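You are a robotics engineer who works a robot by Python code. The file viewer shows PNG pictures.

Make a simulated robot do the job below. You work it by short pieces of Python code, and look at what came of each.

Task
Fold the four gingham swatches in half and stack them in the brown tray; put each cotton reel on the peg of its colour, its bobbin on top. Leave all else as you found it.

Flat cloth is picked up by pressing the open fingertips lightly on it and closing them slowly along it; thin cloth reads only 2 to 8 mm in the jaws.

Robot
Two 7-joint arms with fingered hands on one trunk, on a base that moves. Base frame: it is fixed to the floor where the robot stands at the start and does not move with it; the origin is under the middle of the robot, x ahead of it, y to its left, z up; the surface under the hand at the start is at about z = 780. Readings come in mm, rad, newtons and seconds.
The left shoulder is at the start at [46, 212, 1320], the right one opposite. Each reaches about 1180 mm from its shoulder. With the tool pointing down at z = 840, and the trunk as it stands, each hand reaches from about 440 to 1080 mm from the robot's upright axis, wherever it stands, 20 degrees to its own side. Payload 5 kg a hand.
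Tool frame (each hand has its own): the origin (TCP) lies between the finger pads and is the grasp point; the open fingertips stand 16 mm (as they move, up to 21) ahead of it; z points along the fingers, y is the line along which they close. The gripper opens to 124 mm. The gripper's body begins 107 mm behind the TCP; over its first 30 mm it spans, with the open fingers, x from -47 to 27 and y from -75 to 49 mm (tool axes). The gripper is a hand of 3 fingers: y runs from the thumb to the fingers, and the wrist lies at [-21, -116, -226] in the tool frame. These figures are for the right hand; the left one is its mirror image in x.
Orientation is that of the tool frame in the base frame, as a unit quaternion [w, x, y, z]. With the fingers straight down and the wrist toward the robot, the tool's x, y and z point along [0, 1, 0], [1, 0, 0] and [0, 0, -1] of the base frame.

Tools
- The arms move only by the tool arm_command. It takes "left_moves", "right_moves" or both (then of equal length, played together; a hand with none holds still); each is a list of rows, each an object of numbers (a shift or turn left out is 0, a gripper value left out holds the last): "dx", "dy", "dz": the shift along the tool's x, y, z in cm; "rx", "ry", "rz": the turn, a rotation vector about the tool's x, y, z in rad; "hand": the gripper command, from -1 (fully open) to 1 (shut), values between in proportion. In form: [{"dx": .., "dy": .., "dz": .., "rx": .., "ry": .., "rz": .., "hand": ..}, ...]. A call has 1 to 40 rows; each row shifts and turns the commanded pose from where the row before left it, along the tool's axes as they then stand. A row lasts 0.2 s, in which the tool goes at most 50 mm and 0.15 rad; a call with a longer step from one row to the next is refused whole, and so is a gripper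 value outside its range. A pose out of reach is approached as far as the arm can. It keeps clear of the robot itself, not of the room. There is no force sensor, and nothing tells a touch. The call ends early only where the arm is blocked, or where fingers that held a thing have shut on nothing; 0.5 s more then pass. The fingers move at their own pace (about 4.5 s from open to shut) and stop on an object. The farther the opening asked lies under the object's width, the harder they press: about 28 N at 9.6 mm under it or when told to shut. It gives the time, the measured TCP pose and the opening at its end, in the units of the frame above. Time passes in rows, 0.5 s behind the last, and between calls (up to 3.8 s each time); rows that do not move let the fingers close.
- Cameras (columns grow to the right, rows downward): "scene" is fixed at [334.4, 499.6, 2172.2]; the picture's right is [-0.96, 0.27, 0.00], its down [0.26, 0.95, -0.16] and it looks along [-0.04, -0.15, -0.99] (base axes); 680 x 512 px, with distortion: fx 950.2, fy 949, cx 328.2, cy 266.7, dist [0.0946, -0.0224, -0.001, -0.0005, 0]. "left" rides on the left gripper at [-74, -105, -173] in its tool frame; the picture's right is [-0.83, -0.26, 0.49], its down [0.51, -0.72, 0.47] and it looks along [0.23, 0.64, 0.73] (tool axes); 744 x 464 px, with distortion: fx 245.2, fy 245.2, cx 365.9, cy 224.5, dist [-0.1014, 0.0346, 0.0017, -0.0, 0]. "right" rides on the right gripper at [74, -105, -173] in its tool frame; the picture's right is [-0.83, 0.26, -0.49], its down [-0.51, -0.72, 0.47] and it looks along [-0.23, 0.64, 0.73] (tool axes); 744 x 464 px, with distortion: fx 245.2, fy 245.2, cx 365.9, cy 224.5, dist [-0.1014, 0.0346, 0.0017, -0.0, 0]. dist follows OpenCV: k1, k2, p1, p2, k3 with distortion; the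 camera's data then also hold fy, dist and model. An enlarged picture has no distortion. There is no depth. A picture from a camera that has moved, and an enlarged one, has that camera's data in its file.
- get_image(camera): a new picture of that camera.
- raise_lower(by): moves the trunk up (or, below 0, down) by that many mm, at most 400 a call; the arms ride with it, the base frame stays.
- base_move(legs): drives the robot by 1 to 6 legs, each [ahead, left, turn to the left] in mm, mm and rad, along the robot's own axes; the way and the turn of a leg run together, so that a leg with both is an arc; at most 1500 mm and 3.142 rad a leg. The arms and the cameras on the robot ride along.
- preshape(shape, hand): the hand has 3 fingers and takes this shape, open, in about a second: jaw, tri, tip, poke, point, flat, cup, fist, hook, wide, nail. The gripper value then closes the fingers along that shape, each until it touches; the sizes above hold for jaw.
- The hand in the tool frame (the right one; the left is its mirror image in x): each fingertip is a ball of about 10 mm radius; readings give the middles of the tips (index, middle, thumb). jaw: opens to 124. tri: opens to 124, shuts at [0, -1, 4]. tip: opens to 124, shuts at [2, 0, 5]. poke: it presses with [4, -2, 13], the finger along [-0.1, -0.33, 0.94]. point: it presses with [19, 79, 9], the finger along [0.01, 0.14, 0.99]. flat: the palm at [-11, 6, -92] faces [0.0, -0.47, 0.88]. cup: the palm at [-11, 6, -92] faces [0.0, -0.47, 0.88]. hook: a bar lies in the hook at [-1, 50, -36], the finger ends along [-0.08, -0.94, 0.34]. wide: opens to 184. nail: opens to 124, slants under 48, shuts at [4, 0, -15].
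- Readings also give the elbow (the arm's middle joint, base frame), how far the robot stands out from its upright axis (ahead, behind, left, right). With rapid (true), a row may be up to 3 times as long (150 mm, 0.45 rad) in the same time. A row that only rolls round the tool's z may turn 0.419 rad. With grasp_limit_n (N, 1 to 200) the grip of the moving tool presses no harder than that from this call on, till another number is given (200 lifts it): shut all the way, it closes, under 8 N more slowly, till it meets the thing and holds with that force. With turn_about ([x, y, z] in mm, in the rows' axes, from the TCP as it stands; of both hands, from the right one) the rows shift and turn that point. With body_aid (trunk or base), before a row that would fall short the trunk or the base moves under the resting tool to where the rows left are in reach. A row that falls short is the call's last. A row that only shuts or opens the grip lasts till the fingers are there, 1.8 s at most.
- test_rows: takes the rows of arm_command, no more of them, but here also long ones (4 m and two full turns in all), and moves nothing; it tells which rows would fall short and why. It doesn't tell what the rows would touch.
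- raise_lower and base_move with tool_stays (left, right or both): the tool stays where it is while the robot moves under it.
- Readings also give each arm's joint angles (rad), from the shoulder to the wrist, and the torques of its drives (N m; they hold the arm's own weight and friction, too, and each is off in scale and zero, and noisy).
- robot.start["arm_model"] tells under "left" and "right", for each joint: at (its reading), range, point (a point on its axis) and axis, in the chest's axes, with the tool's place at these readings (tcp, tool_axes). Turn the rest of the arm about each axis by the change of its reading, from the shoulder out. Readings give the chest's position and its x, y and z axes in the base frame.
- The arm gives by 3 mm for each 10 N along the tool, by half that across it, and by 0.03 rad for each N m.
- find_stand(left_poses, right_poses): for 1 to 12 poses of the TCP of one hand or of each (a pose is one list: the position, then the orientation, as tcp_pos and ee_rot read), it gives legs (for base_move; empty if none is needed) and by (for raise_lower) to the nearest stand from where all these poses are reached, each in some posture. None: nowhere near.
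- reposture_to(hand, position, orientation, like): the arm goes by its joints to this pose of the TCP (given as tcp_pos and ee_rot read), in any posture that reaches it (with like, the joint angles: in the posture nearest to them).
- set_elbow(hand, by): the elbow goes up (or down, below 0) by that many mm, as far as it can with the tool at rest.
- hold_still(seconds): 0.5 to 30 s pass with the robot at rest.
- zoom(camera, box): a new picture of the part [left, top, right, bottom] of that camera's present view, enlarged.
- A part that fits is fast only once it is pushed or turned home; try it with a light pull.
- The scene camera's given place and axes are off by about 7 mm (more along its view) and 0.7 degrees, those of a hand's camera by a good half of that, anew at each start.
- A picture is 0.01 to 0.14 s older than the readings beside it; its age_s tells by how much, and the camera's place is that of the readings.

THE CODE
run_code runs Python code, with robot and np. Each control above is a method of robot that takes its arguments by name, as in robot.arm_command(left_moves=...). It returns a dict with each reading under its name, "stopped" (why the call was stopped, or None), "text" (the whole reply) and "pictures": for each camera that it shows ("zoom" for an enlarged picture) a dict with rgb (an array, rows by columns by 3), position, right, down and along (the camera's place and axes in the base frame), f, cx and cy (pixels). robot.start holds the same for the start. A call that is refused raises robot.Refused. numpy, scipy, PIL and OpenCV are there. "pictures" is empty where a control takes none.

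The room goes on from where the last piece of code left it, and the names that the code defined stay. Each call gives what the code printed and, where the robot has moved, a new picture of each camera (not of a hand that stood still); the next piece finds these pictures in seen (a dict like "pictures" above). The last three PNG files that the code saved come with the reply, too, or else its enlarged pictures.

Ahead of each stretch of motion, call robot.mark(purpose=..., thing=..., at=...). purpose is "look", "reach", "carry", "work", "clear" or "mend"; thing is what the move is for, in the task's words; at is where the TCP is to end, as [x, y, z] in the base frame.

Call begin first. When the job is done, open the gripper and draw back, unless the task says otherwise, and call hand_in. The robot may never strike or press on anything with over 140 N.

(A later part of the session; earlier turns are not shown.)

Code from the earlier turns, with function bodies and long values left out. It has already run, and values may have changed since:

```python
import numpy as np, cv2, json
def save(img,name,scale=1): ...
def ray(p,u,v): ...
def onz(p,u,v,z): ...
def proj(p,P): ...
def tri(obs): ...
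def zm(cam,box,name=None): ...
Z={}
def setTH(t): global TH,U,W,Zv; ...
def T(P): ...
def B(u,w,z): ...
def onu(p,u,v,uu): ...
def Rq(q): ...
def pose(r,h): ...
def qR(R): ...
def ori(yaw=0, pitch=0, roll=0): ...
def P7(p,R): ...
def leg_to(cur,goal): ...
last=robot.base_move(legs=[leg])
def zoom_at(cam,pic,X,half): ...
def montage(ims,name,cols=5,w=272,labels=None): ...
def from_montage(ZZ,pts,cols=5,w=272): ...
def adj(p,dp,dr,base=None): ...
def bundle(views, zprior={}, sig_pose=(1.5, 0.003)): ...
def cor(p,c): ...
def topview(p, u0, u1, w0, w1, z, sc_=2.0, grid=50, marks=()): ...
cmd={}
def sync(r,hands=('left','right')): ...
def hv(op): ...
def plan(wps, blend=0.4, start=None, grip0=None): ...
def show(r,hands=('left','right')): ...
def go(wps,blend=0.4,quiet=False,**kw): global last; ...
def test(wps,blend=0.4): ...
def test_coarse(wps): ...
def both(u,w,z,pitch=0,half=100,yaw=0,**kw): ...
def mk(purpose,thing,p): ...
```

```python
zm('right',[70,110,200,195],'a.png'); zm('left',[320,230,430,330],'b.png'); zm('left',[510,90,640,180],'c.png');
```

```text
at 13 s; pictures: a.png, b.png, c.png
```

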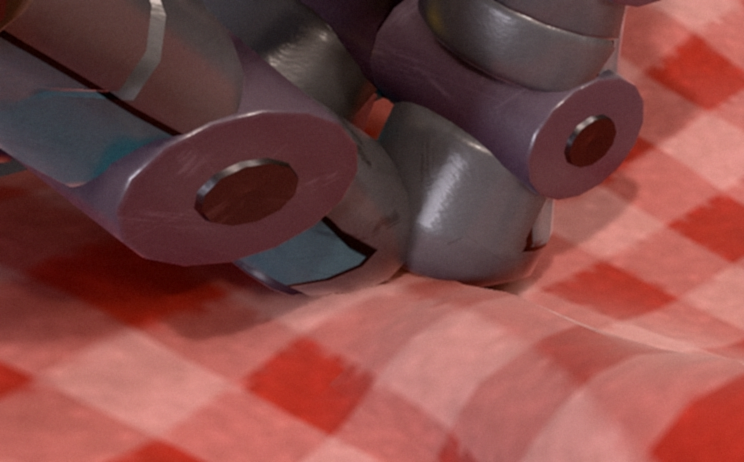

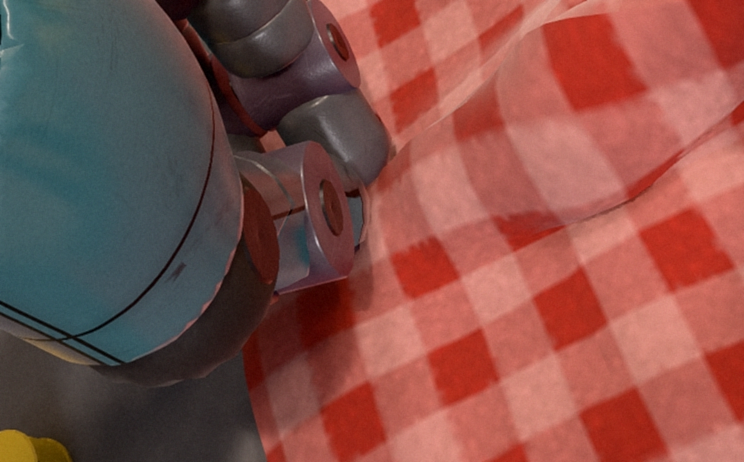

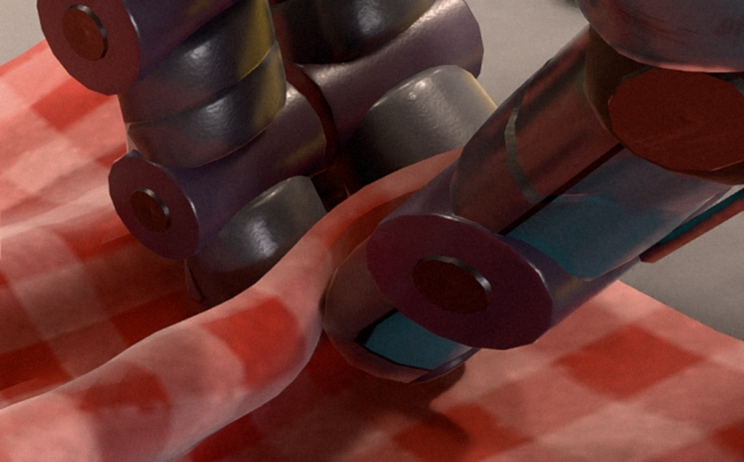

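```python
mk('mend','red gingham swatch',B(257,4,812))
go([dict(left=(B(257,8,806),ori()),v=40),dict(left=(B(257,4,812),ori()),gl=hv(56),t=1.8)],blend=0.1)
Z['t1']=zm('right',[40,80,260,230],'a.png'); Z['t2']=zm('left',[320,170,560,350],'b.png')
Z['t3']=zm('scene',[130,0,430,230]); save(topview(cor(Z['t3'],'scene'),90,430,-260,70,785),'c.png')
```

```text
rows 11
t 15.5 stopped None
left tcp [256.1   3.5 813.1] err [-0.9 -0.5  1.1] rot [-0.  -0.4  0.2] open 54.5 tips [[-7.9, 37.8, 4.9], [14.4, 37.2, 5.0], [-0.4, -38.5, 4.3]] 
    elbow [-231.3  233.6  913. ] q [0.316, 0.571, -0.276, 2.169, 0.248, -1.365, 0.538] tq [15.98, 13.89, 8.85, 17.29, -0.23, 1.09, 0.24]
at 16 s; pictures: scene, left, a.png, b.png, c.png
```

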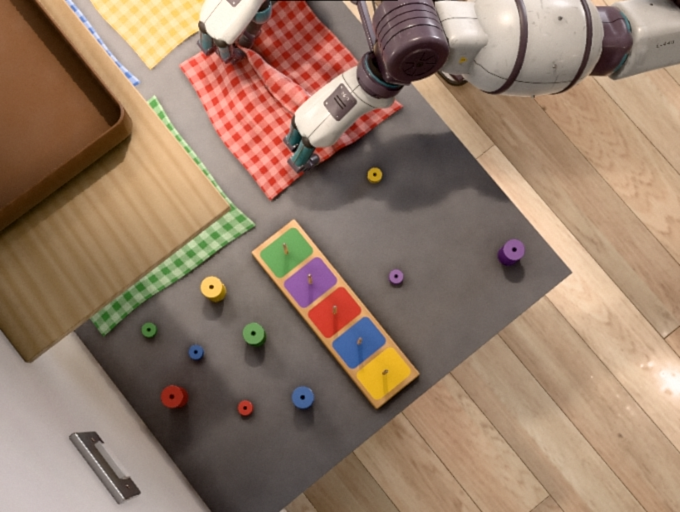

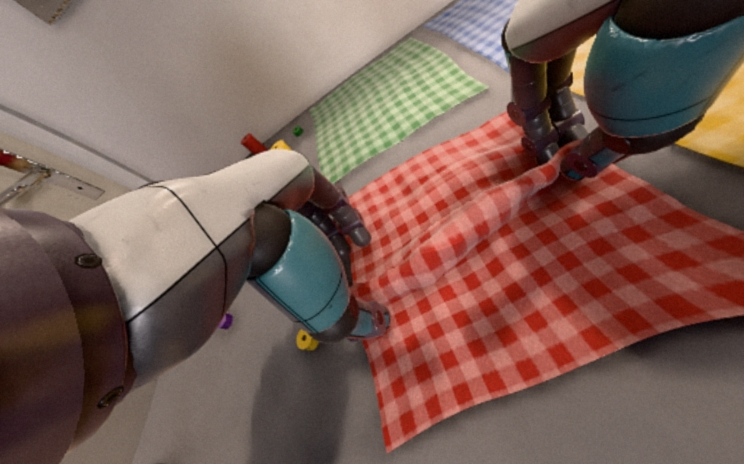

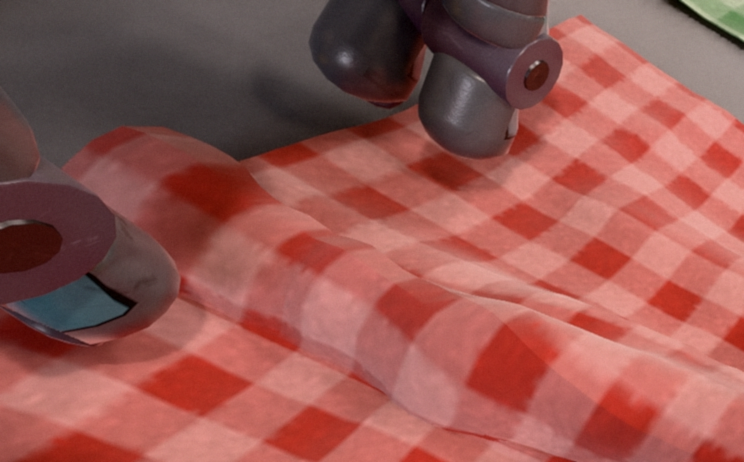

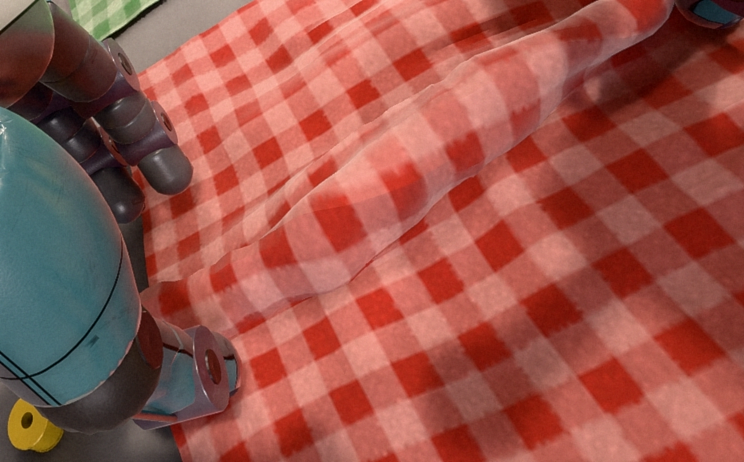

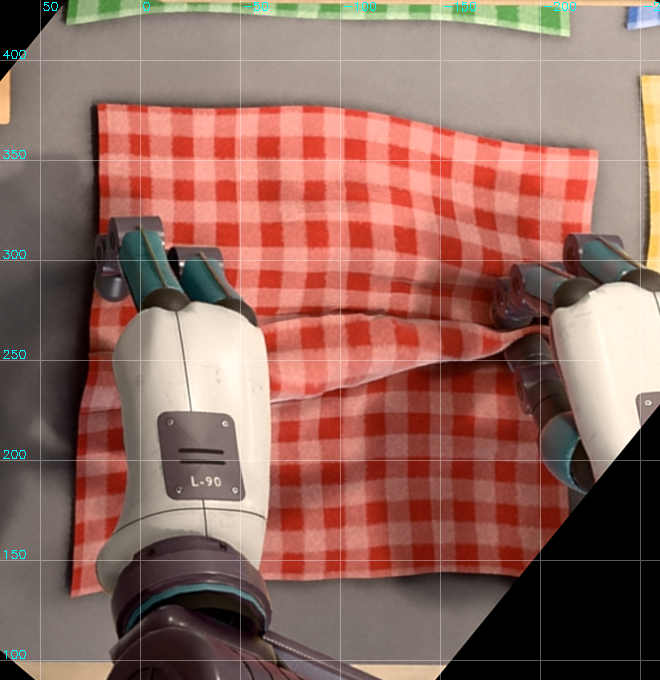

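```python
mk('mend','red gingham swatch',B(254,-2,795))
go([dict(left=(B(254,-2,806),ori()),v=50),dict(left=(B(254,-2,792.5),ori()),v=35)],blend=0.15)
go([dict(left=(B(254,-2,790.5),ori()),gl=1.0,t=2.4,ramp=True),dict(t=0.2)],blend=0.02)
Z['t1']=zm('right',[40,80,260,230],'a.png'); Z['t2']=zm('left',[320,170,560,350],'b.png')
Z['t3']=zm('scene',[130,0,430,230]); save(topview(cor(Z['t3'],'scene'),90,430,-260,70,785),'c.png')
```

```text
rows 4
t 16.5 stopped None
left tcp [253.5  -2.3 797. ] err [-0.5 -0.3  4.5] rot [-0.  -0.4  0.2] open 54.9 tips [[-7.9, 37.8, 4.9], [14.4, 37.2, 5.0], [-0.4, -38.5, 4.3]] 
    elbow [-237.2  227.4  909. ] q [0.3, 0.557, -0.29, 2.15, 0.222, -1.337, 0.541] tq [13.55, 13.06, 6.92, 14.28, -0.17, 0.94, 0.1]
rows 13
t 20.8 stopped None
left tcp [253.5  -2.1 796. ] err [-0.5 -0.1  5.5] rot [-0.1 -0.6  0.2] open 8.9 tips [[-9.0, 11.9, 3.9], [16.5, 12.0, 4.4], [-1.2, -6.7, 1.1]] 
    elbow [-239.5  227.5  909.1] q [0.297, 0.557, -0.288, 2.15, 0.218, -1.326, 0.541] tq [11.06, 13.37, 5.87, 13.26, 0.27, 0.18, 0.06]
at 21 s; pictures: scene, left, a.png, b.png, c.png
```

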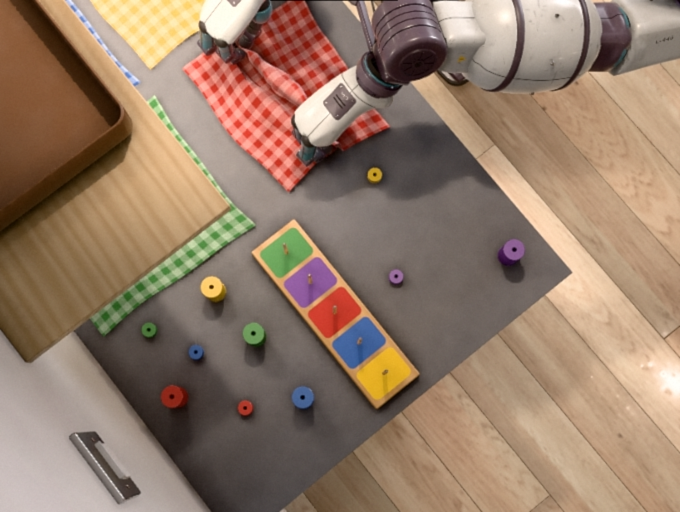

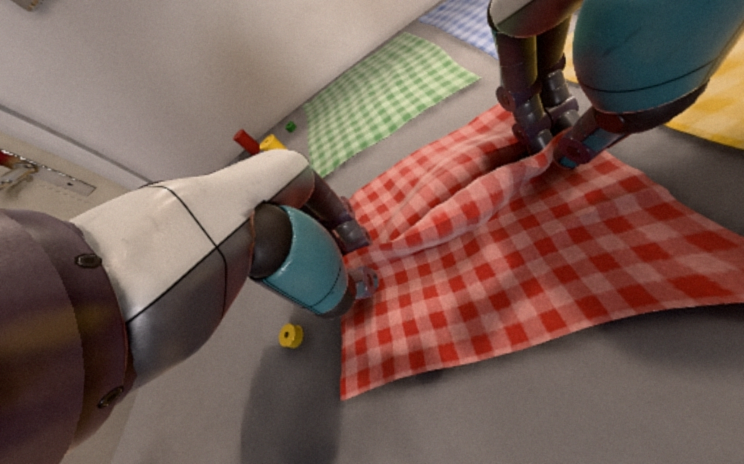

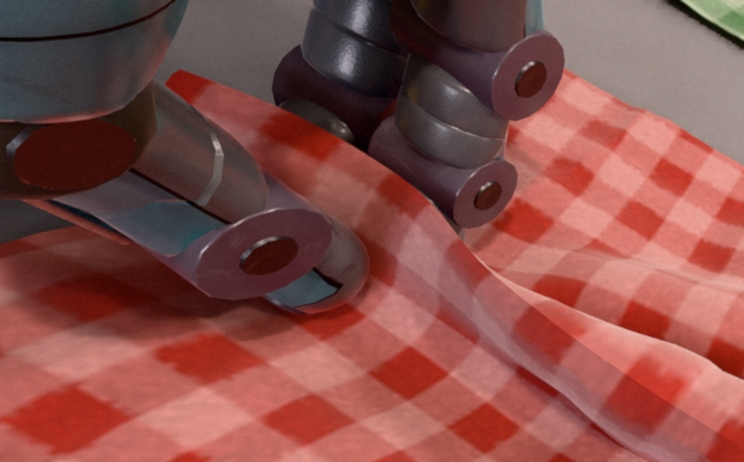

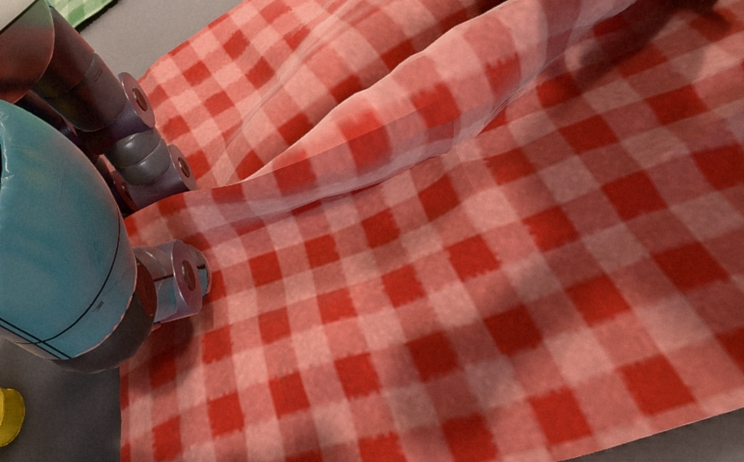

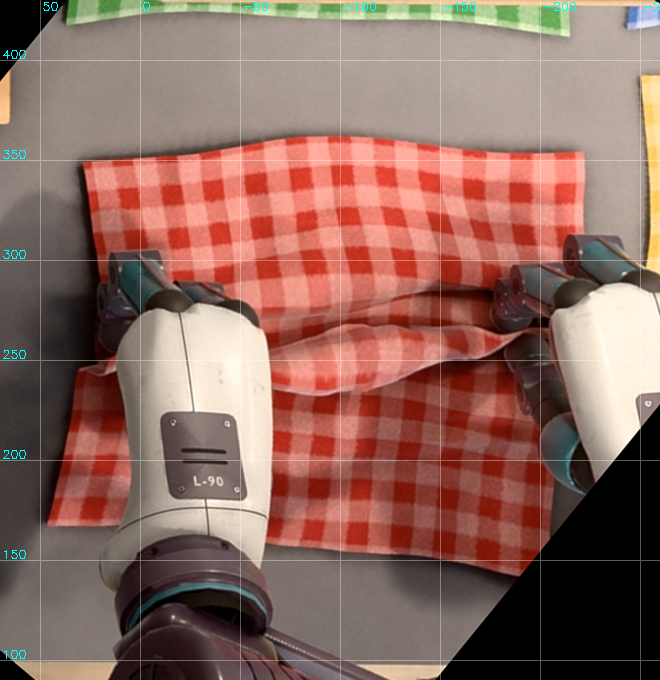

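```python
mk('mend','red gingham swatch',B(248,-190,794))
go([dict(right=(B(257,-192,799),ori()),gr=hv(44),t=0.8),dict(right=(B(247,-190,801),ori()),t=0.7),dict(right=(B(247,-190,791),ori()),v=35)],blend=0.15)
go([dict(right=(B(247,-190,789.5),ori()),gr=1.0,t=1.8,ramp=True),dict(t=0.2)],blend=0.02)
Z['t1']=zm('right',[200,170,450,350],'a.png'); Z['t2']=zm('left',[440,60,744,300],'b.png')
Z['t3']=zm('scene',[130,0,430,230]); save(topview(cor(Z['t3'],'scene'),90,430,-260,70,785),'c.png')
```

```text
rows 10
t 22.9 stopped None
right tcp [ 246.2 -190.3  794.9] err [-0.8 -0.3  3.9] rot [ 0.1 -0.1 -0.2] open 44.3 tips [[9.2, 32.3, 4.8], [-15.3, 31.9, 4.2], [-0.5, -33.5, 4.6]] 
    elbow [ 107.5 -646.2 1103.8] q [1.386, 0.511, -1.728, 2.026, 0.337, -1.464, 1.677] tq [27.24, 2.33, 16.97, 6.6, -0.5, -0.37, 0.35]
rows 10
t 25.7 stopped None
right tcp [ 246.3 -189.6  793.8] err [-0.7  0.4  4.3] rot [ 0.3 -0.5 -0.2] open 6.5 tips [[8.0, 12.0, 3.9], [-15.2, 8.7, 2.1], [1.6, -6.6, 0.7]] 
    elbow [ 107.6 -646.1 1103. ] q [1.382, 0.511, -1.728, 2.025, 0.326, -1.463, 1.681] tq [26.04, 1.65, 16.2, 7.1, -0.04, -0.06, 0.33]
at 26 s; pictures: scene, right, a.png, b.png, c.png
```

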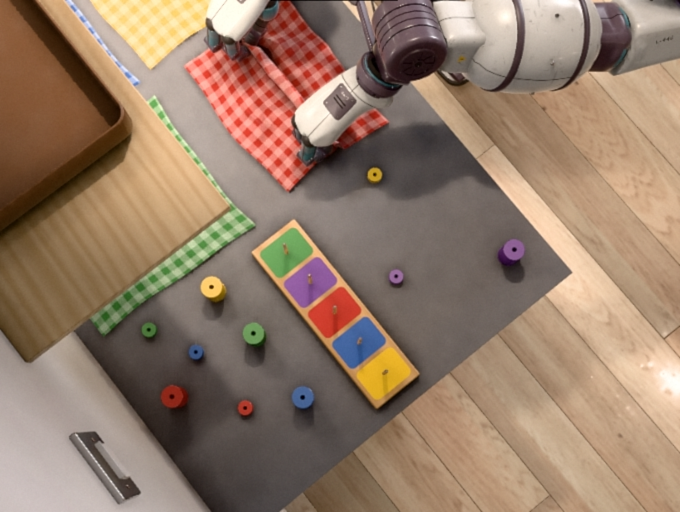

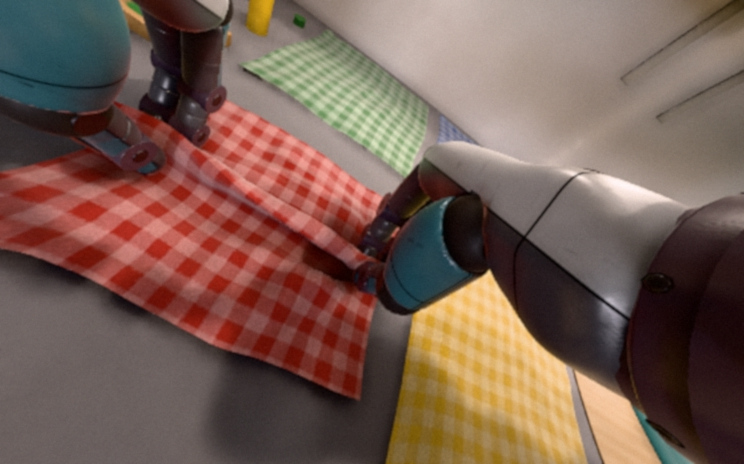

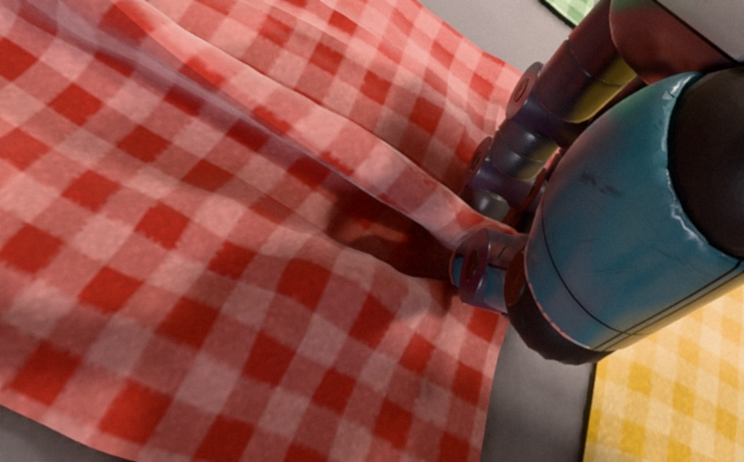

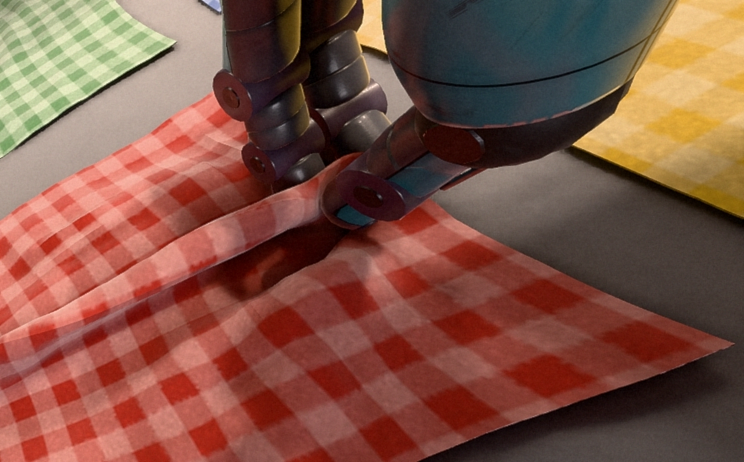

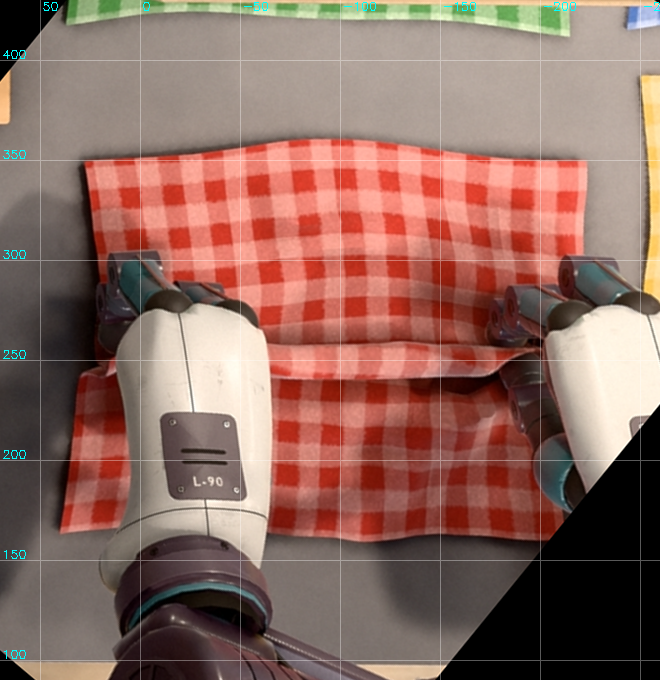

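```python
pc=cor(Z['s_tray'],'scene')
for n,uv,z in [('rim left inner',(60,512),1194),('rim left inner',(320,312),1194),('rim front outer',(208,0),1194),('rim front outer',(370,205),1194),('rim front inner',(195,0),1194),('left outer bottom',(195,512),1145),('left outer bottom',(395,358),1145),('shelf front',(333,0),1145),('shelf front',(680,433),1145)]:
    print(n,T(onz(pc,*uv,z)))
pc=cor(Z['r1_shelf'],'right')
for n,uv,uu in [('shelf front top',(360,0),448),('shelf front bot',(262,0),448),('tray bottom corner',(515,190),478),('tray top corner',(659,97),475),('tray top',(606,0),468)]:
    print(n,T(onu(pc,*uv,uu)))
mk('work','red gingham swatch',B(254,-190,930))
go([dict(left=(B(254,-2,830),ori()),right=(B(252,-190,828),ori()),v=70),dict(left=(B(256,-2,935),ori()),right=(B(256,-190,932),ori()),v=130)],blend=0.3)
```

```text
rim left inner [ 570.9  -57.4 1194. ]
rim left inner [ 497.4  -57.5 1194. ]
rim front outer [ 472.5 -132.8 1194. ]
rim front outer [ 473.3  -70.4 1194. ]
rim front inner [ 474.8 -134.7 1194. ]
left outer bottom [ 549.3  -56.1 1145. ]
left outer bottom [ 489.8  -56.2 1145. ]
shelf front [ 447.4 -136.5 1145. ]
shelf front [ 448.6    1.1 1145. ]
shelf front top [ 448.  -244.2 1143.9]
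shelf front bot [ 448.  -213.  1124.6]
tray bottom corner [ 478. -391. 1150.]
tray top corner [ 475.  -387.2 1193.6]
tray top [ 468.  -326.6 1193.2]
rows 9
t 28.1 stopped None
left tcp [253.9  -2.2 936. ] err [-2.1 -0.2  1. ] rot [ 0.  -0.3  0.2] open 2.5 tips [[-10.5, 11.6, 5.4], [16.4, 5.9, 3.7], [-2.9, -5.4, 2.5]] 
    elbow [-168.2  237.5  925.8] q [0.473, 0.579, -0.23, 2.323, 0.361, -1.653, 0.55] tq [18.86, 13.53, 8.97, 14.4, -0.37, 1.21, 0.14]
right tcp [ 255.1 -190.3  932.7] err [-0.9 -0.3  0.7] rot [ 0.  -0.3 -0.2] open 4.9 tips [[8.0, 11.9, 4.5], [-15.2, 8.7, 2.1], [1.6, -6.6, 0.7]] 
    elbow [ 134.2 -654.7 1170. ] q [1.539, 0.532, -1.6, 2.171, 0.552, -1.613, 1.625] tq [32.14, 1.7, 22.17, 5.99, -0.96, -0.43, 0.54]
at 28 s; pictures: scene, right, left
```

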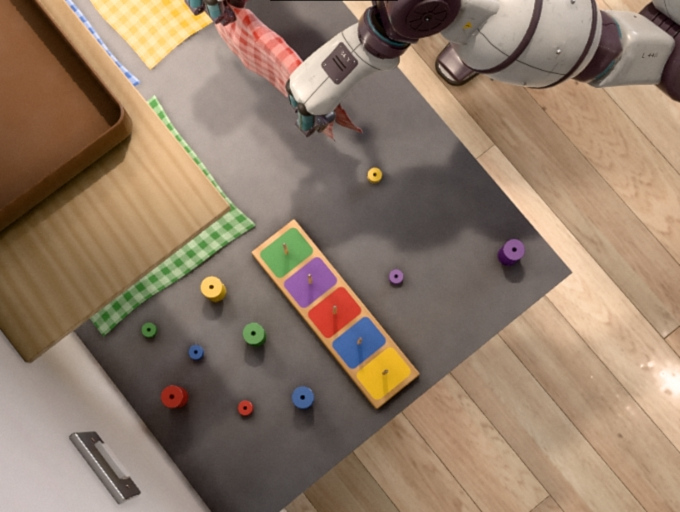

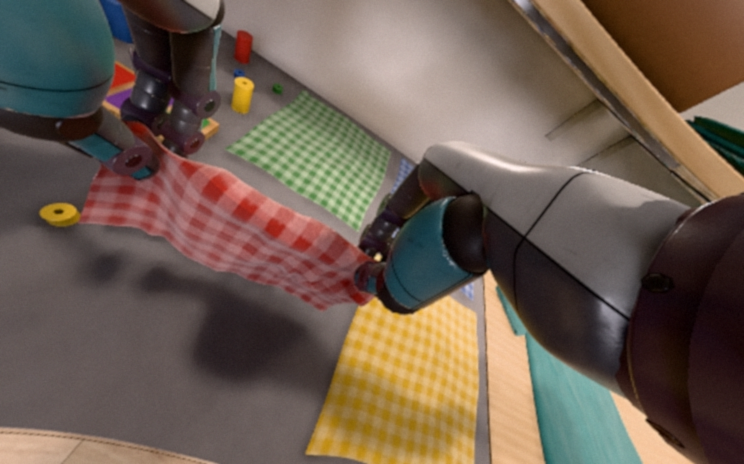

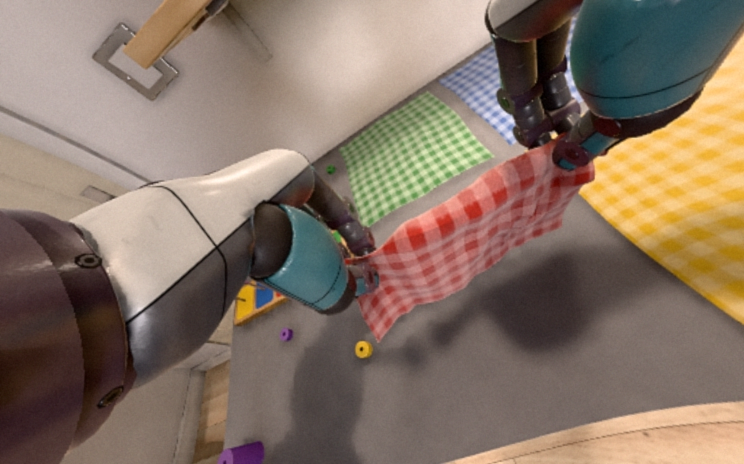

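```python
zm('left',[330,110,630,350],'a.png')
WT=-222
mk('carry','red gingham swatch',B(420,WT-94,1350))
wps=[both(315,-160,1130,15,half=94),both(345,WT,1290,30,half=94),both(430,WT,1352,35,half=94)]
test(wps,0.6)
go(wps,blend=0.6)
```

```text
rows 15
every row is in reach
left fingertips at the last pose, as now bent (base frame): [[458.0, 53.0, 1356.0], [443.0, 73.0, 1355.0], [440.0, 53.0, 1349.0]]
right fingertips at the last pose, as now bent (base frame): [[529.0, -104.0, 1355.0], [534.0, -127.0, 1355.0], [517.0, -117.0, 1348.0]]
rows 15
t 33.0 stopped None
left tcp [ 427.1 -128.9 1354.2] err [-2.9 -0.9  2.2] rot [-0.2 -0.1 -0.1] open 1.3 tips [[-9.2, 11.4, 4.0], [14.9, 6.0, 2.2], [-2.0, -6.3, 1.1]] 
    elbow [ 137.8  116.2 1094.9] q [1.314, 0.319, -0.435, 2.155, 0.162, -1.773, 0.546] tq [34.26, 2.45, 8.23, 5.29, -1.06, 1.54, 0.15]
right tcp [ 428.5 -317.3 1352.4] err [-1.5 -1.3  0.4] rot [0.1 0.1 0.1] open 4.9 tips [[8.0, 11.9, 4.5], [-15.2, 8.7, 2.1], [1.6, -6.6, 0.7]] 
    elbow [  94.1 -753.5 1361. ] q [1.983, 0.777, -1.311, 2.14, 0.581, -1.475, 1.292] tq [32.66, 0.72, 21.95, -2.54, -1.66, -0.05, 0.61]
at 33 s; pictures: scene, right, left, a.png
```

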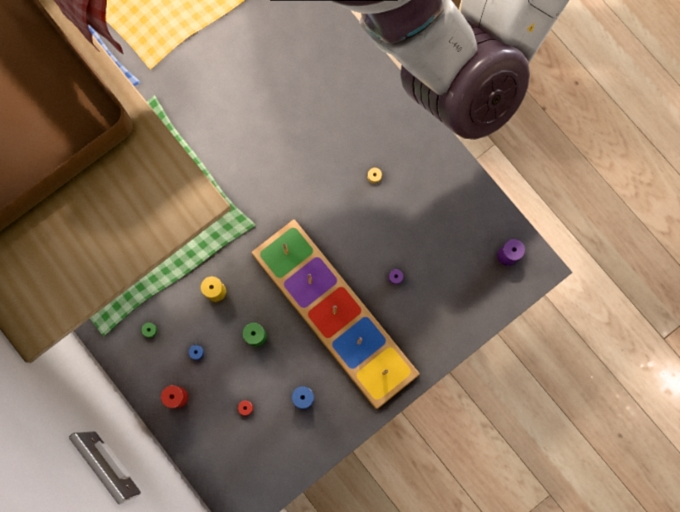

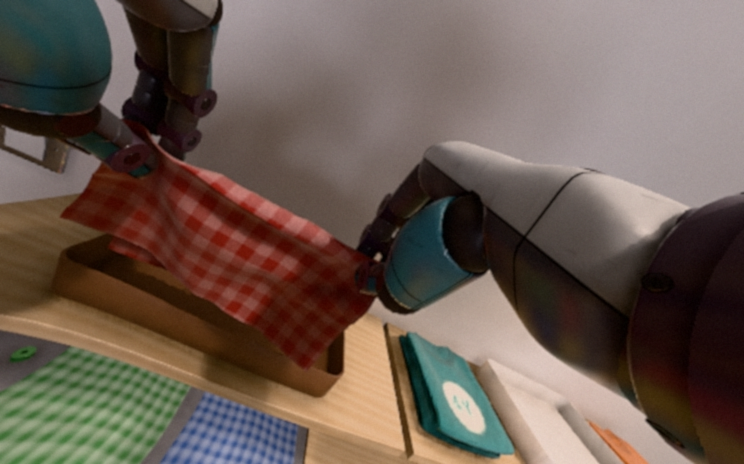

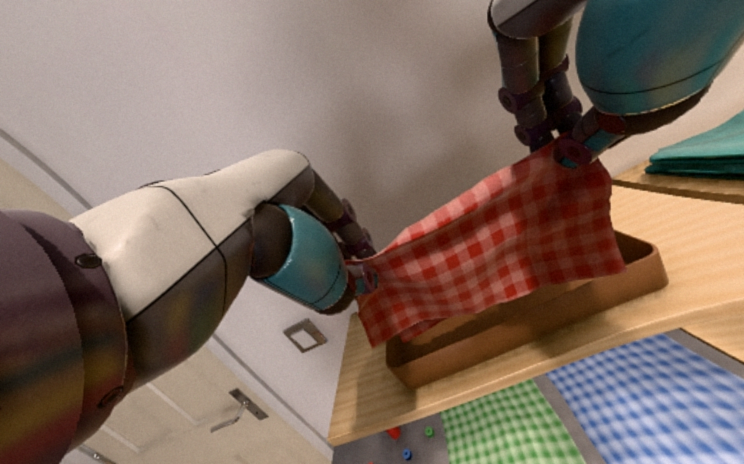

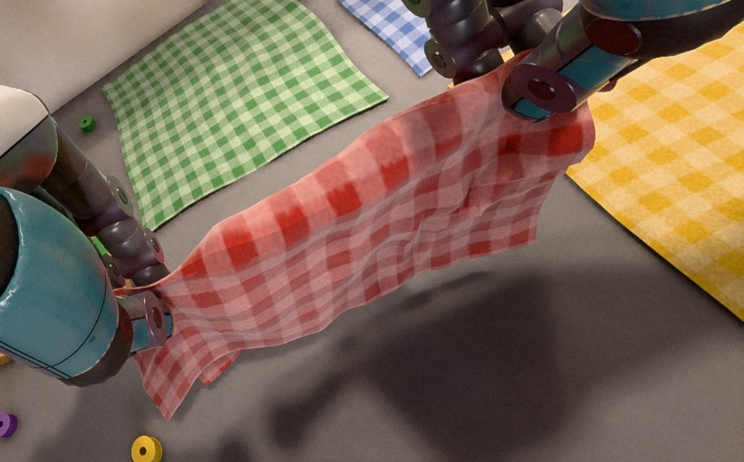

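```python
P2=dict(seen)
Z['l2']=zm('left',[340,200,700,424],'a.png'); Z['r2']=zm('right',[30,170,400,420],'b.png')
save(np.hstack([topview(cor(Z['l2'],'left'),430,760,-420,-20,1194,1.6),topview(cor(Z['r2'],'right'),430,760,-420,-20,1194,1.6)]),'c.png')
```

```text
at 33 s; pictures: a.png, b.png, c.png
```

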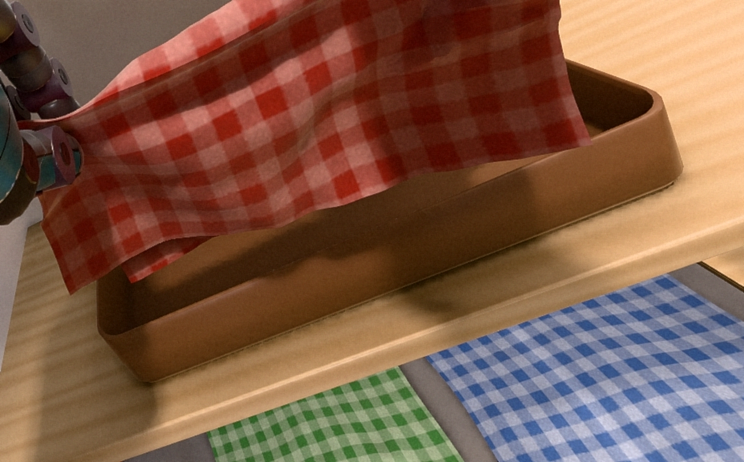

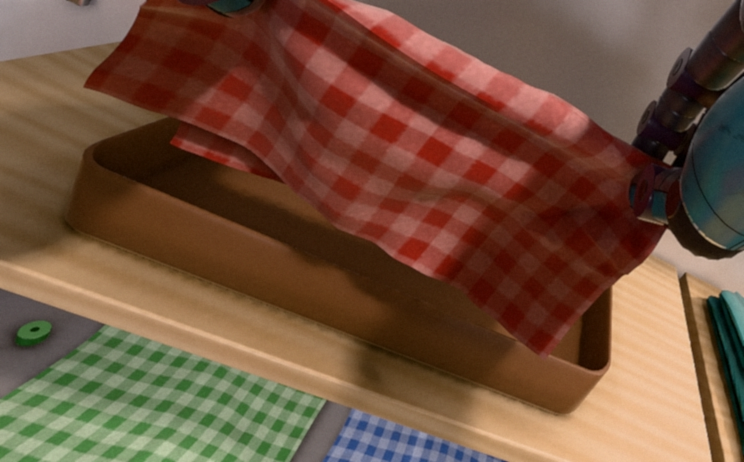

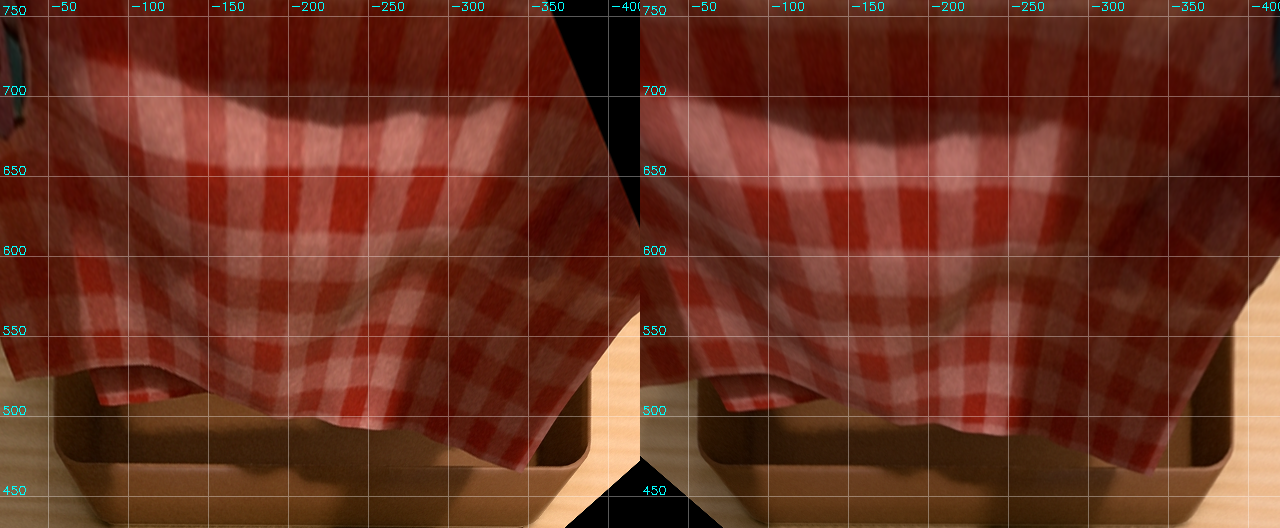

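```python
l2=cor(Z['l2'],'left'); r2=cor(Z['r2'],'right')
for n,a,b in [('near left',(70,293),(84,87)),('far left',(131,281),(171,143)),('near right',(590,145),(545,356))]:
    X,e=tri([(l2,*a),(r2,*b)]); print(n,T(X),e)
scc=cor(P2['scene'],'scene')
print(T(onz(scc,0,207,1194)),T(onz(scc,0,0,1194)))
zm('scene',[0,0,170,240],'a.png');
```

```text
near left [ 443.9  -77.2 1260.3] [0.9, 0.9]
far left [ 460.4 -103.7 1236. ] [0.9, 0.9]
near right [ 440.5 -329.  1220.4] [0.6, 0.6]
[ 638.2  -60.5 1194. ] [ 503.3 -241.  1194. ]
at 33 s; pictures: a.png
```

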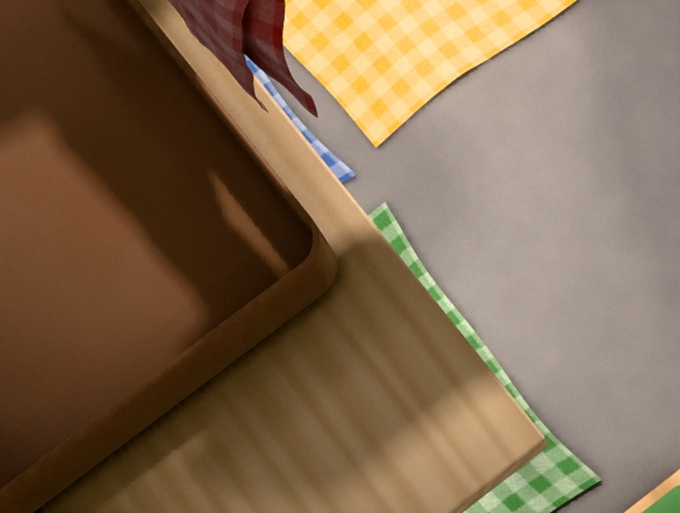

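```python
# side view of the left hand from the right camera, in the left tool frame
def sideview(pic,hp,hR,x=0,y0=-130,y1=70,z0=-140,z1=50,s_=3):
    ys=np.arange(y0,y1,1/s_); zs=np.arange(z0,z1,1/s_); YY,ZZ=np.meshgrid(ys,zs)
    Pp=hp+(np.stack([np.full_like(YY,x),YY,ZZ],-1)@hR.T); px=proj(pic,Pp.reshape(-1,3)).reshape(len(zs),len(ys),2).astype(np.float32)
    im=np.ascontiguousarray(cv2.remap(np.ascontiguousarray(pic['rgb']),px[...,0],px[...,1],cv2.INTER_CUBIC))
    for y in range(-120,y1,20):
        X=int((y-y0)*s_); cv2.line(im,(X,0),(X,im.shape[0]),(160,160,160),1); cv2.putText(im,str(y),(X+2,10),0,0.4,(0,255,255),1)
    for z in range(-120,z1,20):
        Y=int((z-z0)*s_); cv2.line(im,(0,Y),(im.shape[1],Y),(160,160,160),1); cv2.putText(im,str(z),(2,Y-2),0,0.4,(0,255,255),1)
    return im
save(np.hstack([sideview(cor(P2['left'],'left'),*pose(last,'right')),sideview(cor(P2['right'],'right'),*pose(last,'left'))]),'a.png')
WT=-228
mk('carry','red gingham swatch',B(640,WT-94,1350))
go([both(640,WT,1352,35,half=94,v=150)],blend=0.6)
P3=dict(seen)
Z['l3']=zm('left',[300,150,744,464],'b.png'); Z['r3']=zm('right',[0,150,440,464])
save(np.hstack([topview(cor(Z['l3'],'left'),430,760,-420,-20,1194,1.6),topview(cor(Z['r3'],'right'),430,760,-420,-20,1194,1.6)]),'c.png')
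```

```text
rows 10
t 35.6 stopped None
left tcp [ 637.1 -134.7 1354.3] err [-2.9 -0.7  2.3] rot [-0.1  0.  -0.2] open 1.3 tips [[-9.2, 11.4, 4.0], [14.9, 6.0, 2.2], [-2.0, -6.3, 1.1]] 
    elbow [ 174.6   73.4 1149.3] q [1.456, 0.23, -0.464, 1.574, 0.147, -1.36, 0.466] tq [42.65, 1.57, 8.94, 11.19, -0.77, 1.64, 0.26]
right tcp [ 638.9 -323.  1352.1] err [-1.1 -1.   0.1] rot [0.2 0.1 0.1] open 4.9 tips [[8.0, 11.9, 4.5], [-15.2, 8.7, 2.1], [1.6, -6.6, 0.7]] 
    elbow [ 147.5 -679.1 1354. ] q [1.958, 0.586, -1.342, 1.559, 0.56, -1.122, 1.094] tq [38.46, 1.71, 23.81, 0.5, -1.26, 0.5, 0.45]
at 36 s; pictures: scene, right, left, a.png, b.png, c.png
```

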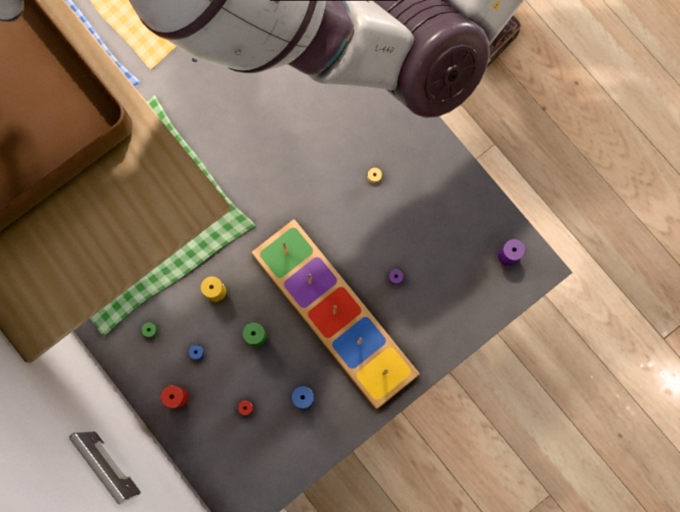

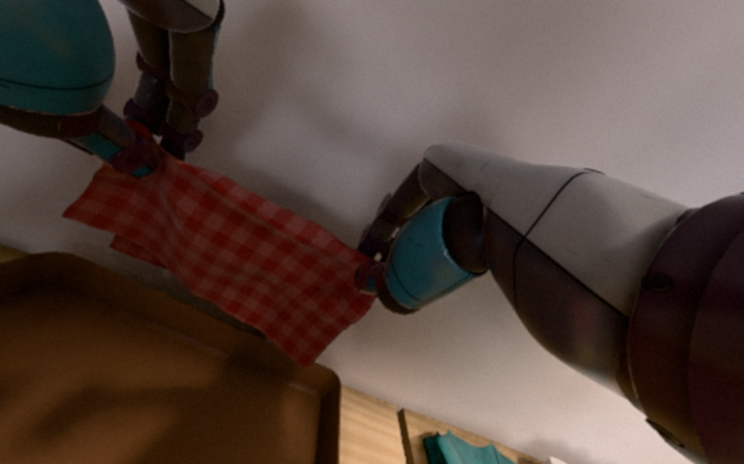

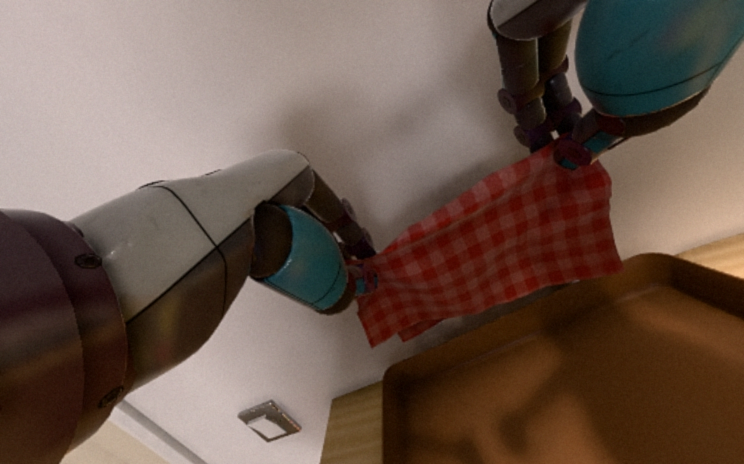

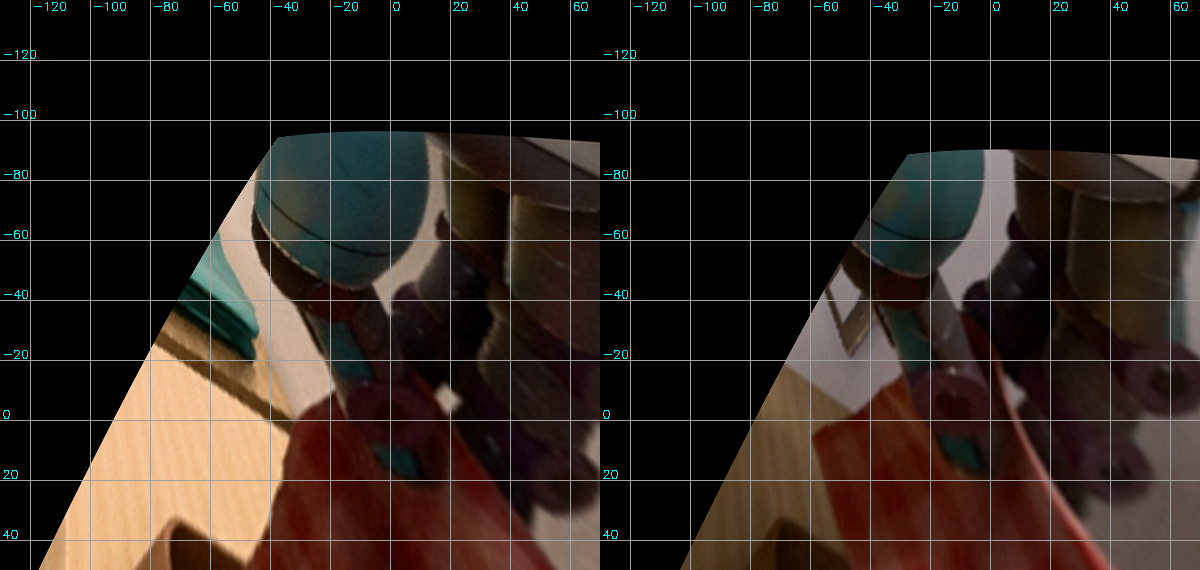

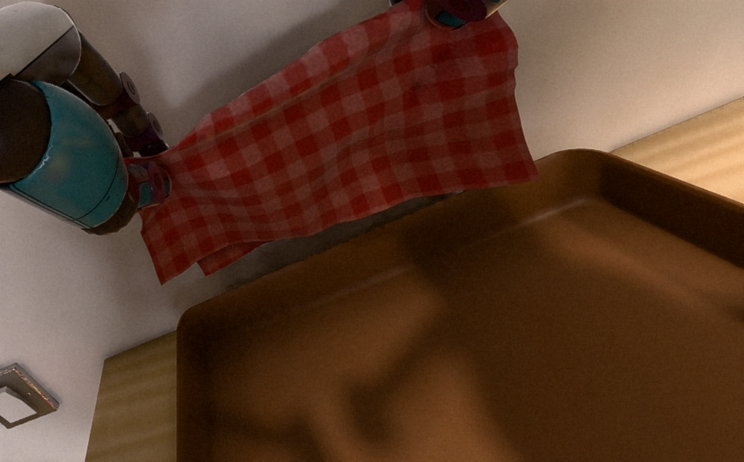

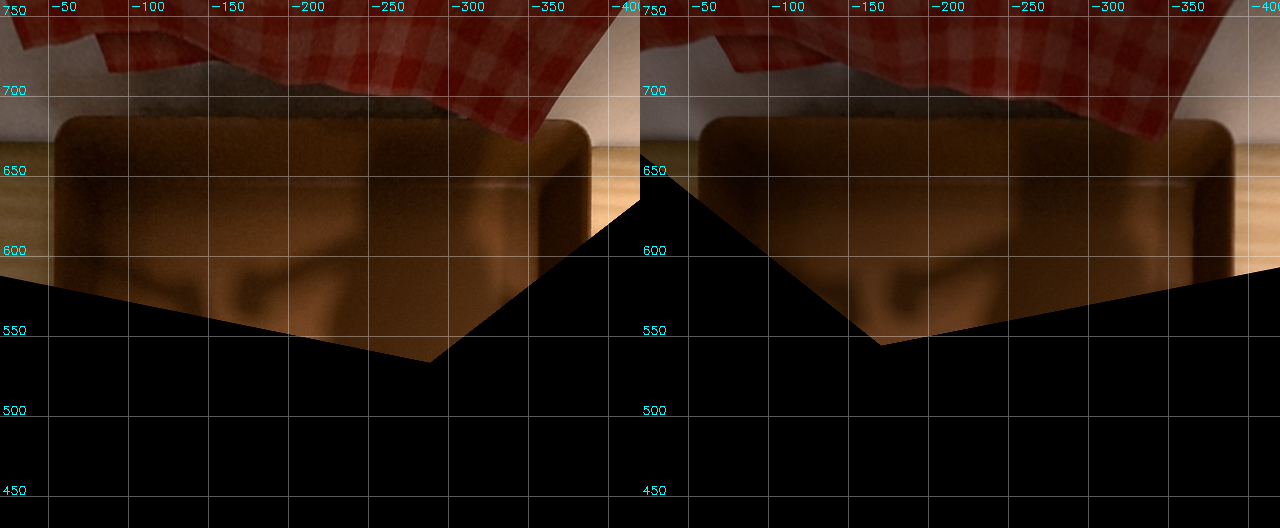

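```python
mk('carry','red gingham swatch',B(540,WT-94,1190))
go([both(642,WT,1292,35,half=94,v=120),both(585,WT,1228,30,half=94,v=100),both(542,WT,1190,25,half=94,v=80)],blend=0.3)
Z['l4']=zm('left',[300,100,744,400],'a.png'); Z['r4']=zm('right',[0,100,440,400],'b.png'); zm('scene',[0,0,200,240],'c.png');
```

```text
rows 12
t 38.8 stopped None
left tcp [ 540.  -134.1 1191.4] err [-2.  -0.1  1.4] rot [ 0.2 -0.1 -0.2] open 1.3 tips [[-9.2, 11.4, 4.0], [14.9, 6.0, 2.2], [-2.0, -6.3, 1.1]] 
    elbow [ 106.5  107.  1041. ] q [1.182, 0.302, -0.482, 1.852, 0.148, -1.51, 0.532] tq [38.2, 3.08, 9.74, 11.5, -0.83, 1.28, 0.02]
right tcp [ 541.2 -322.8 1189.3] err [-0.8 -0.8 -0.7] rot [ 0.  -0.1  0.2] open 4.9 tips [[8.0, 11.9, 4.5], [-15.2, 8.7, 2.1], [1.6, -6.6, 0.7]] 
    elbow [ 118.8 -724.2 1289. ] q [1.803, 0.7, -1.398, 1.84, 0.534, -1.243, 1.232] tq [37.05, 2.86, 25.47, 0.14, -1.28, -0.05, 0.41]
at 39 s; pictures: scene, right, left, a.png, b.png, c.png
```

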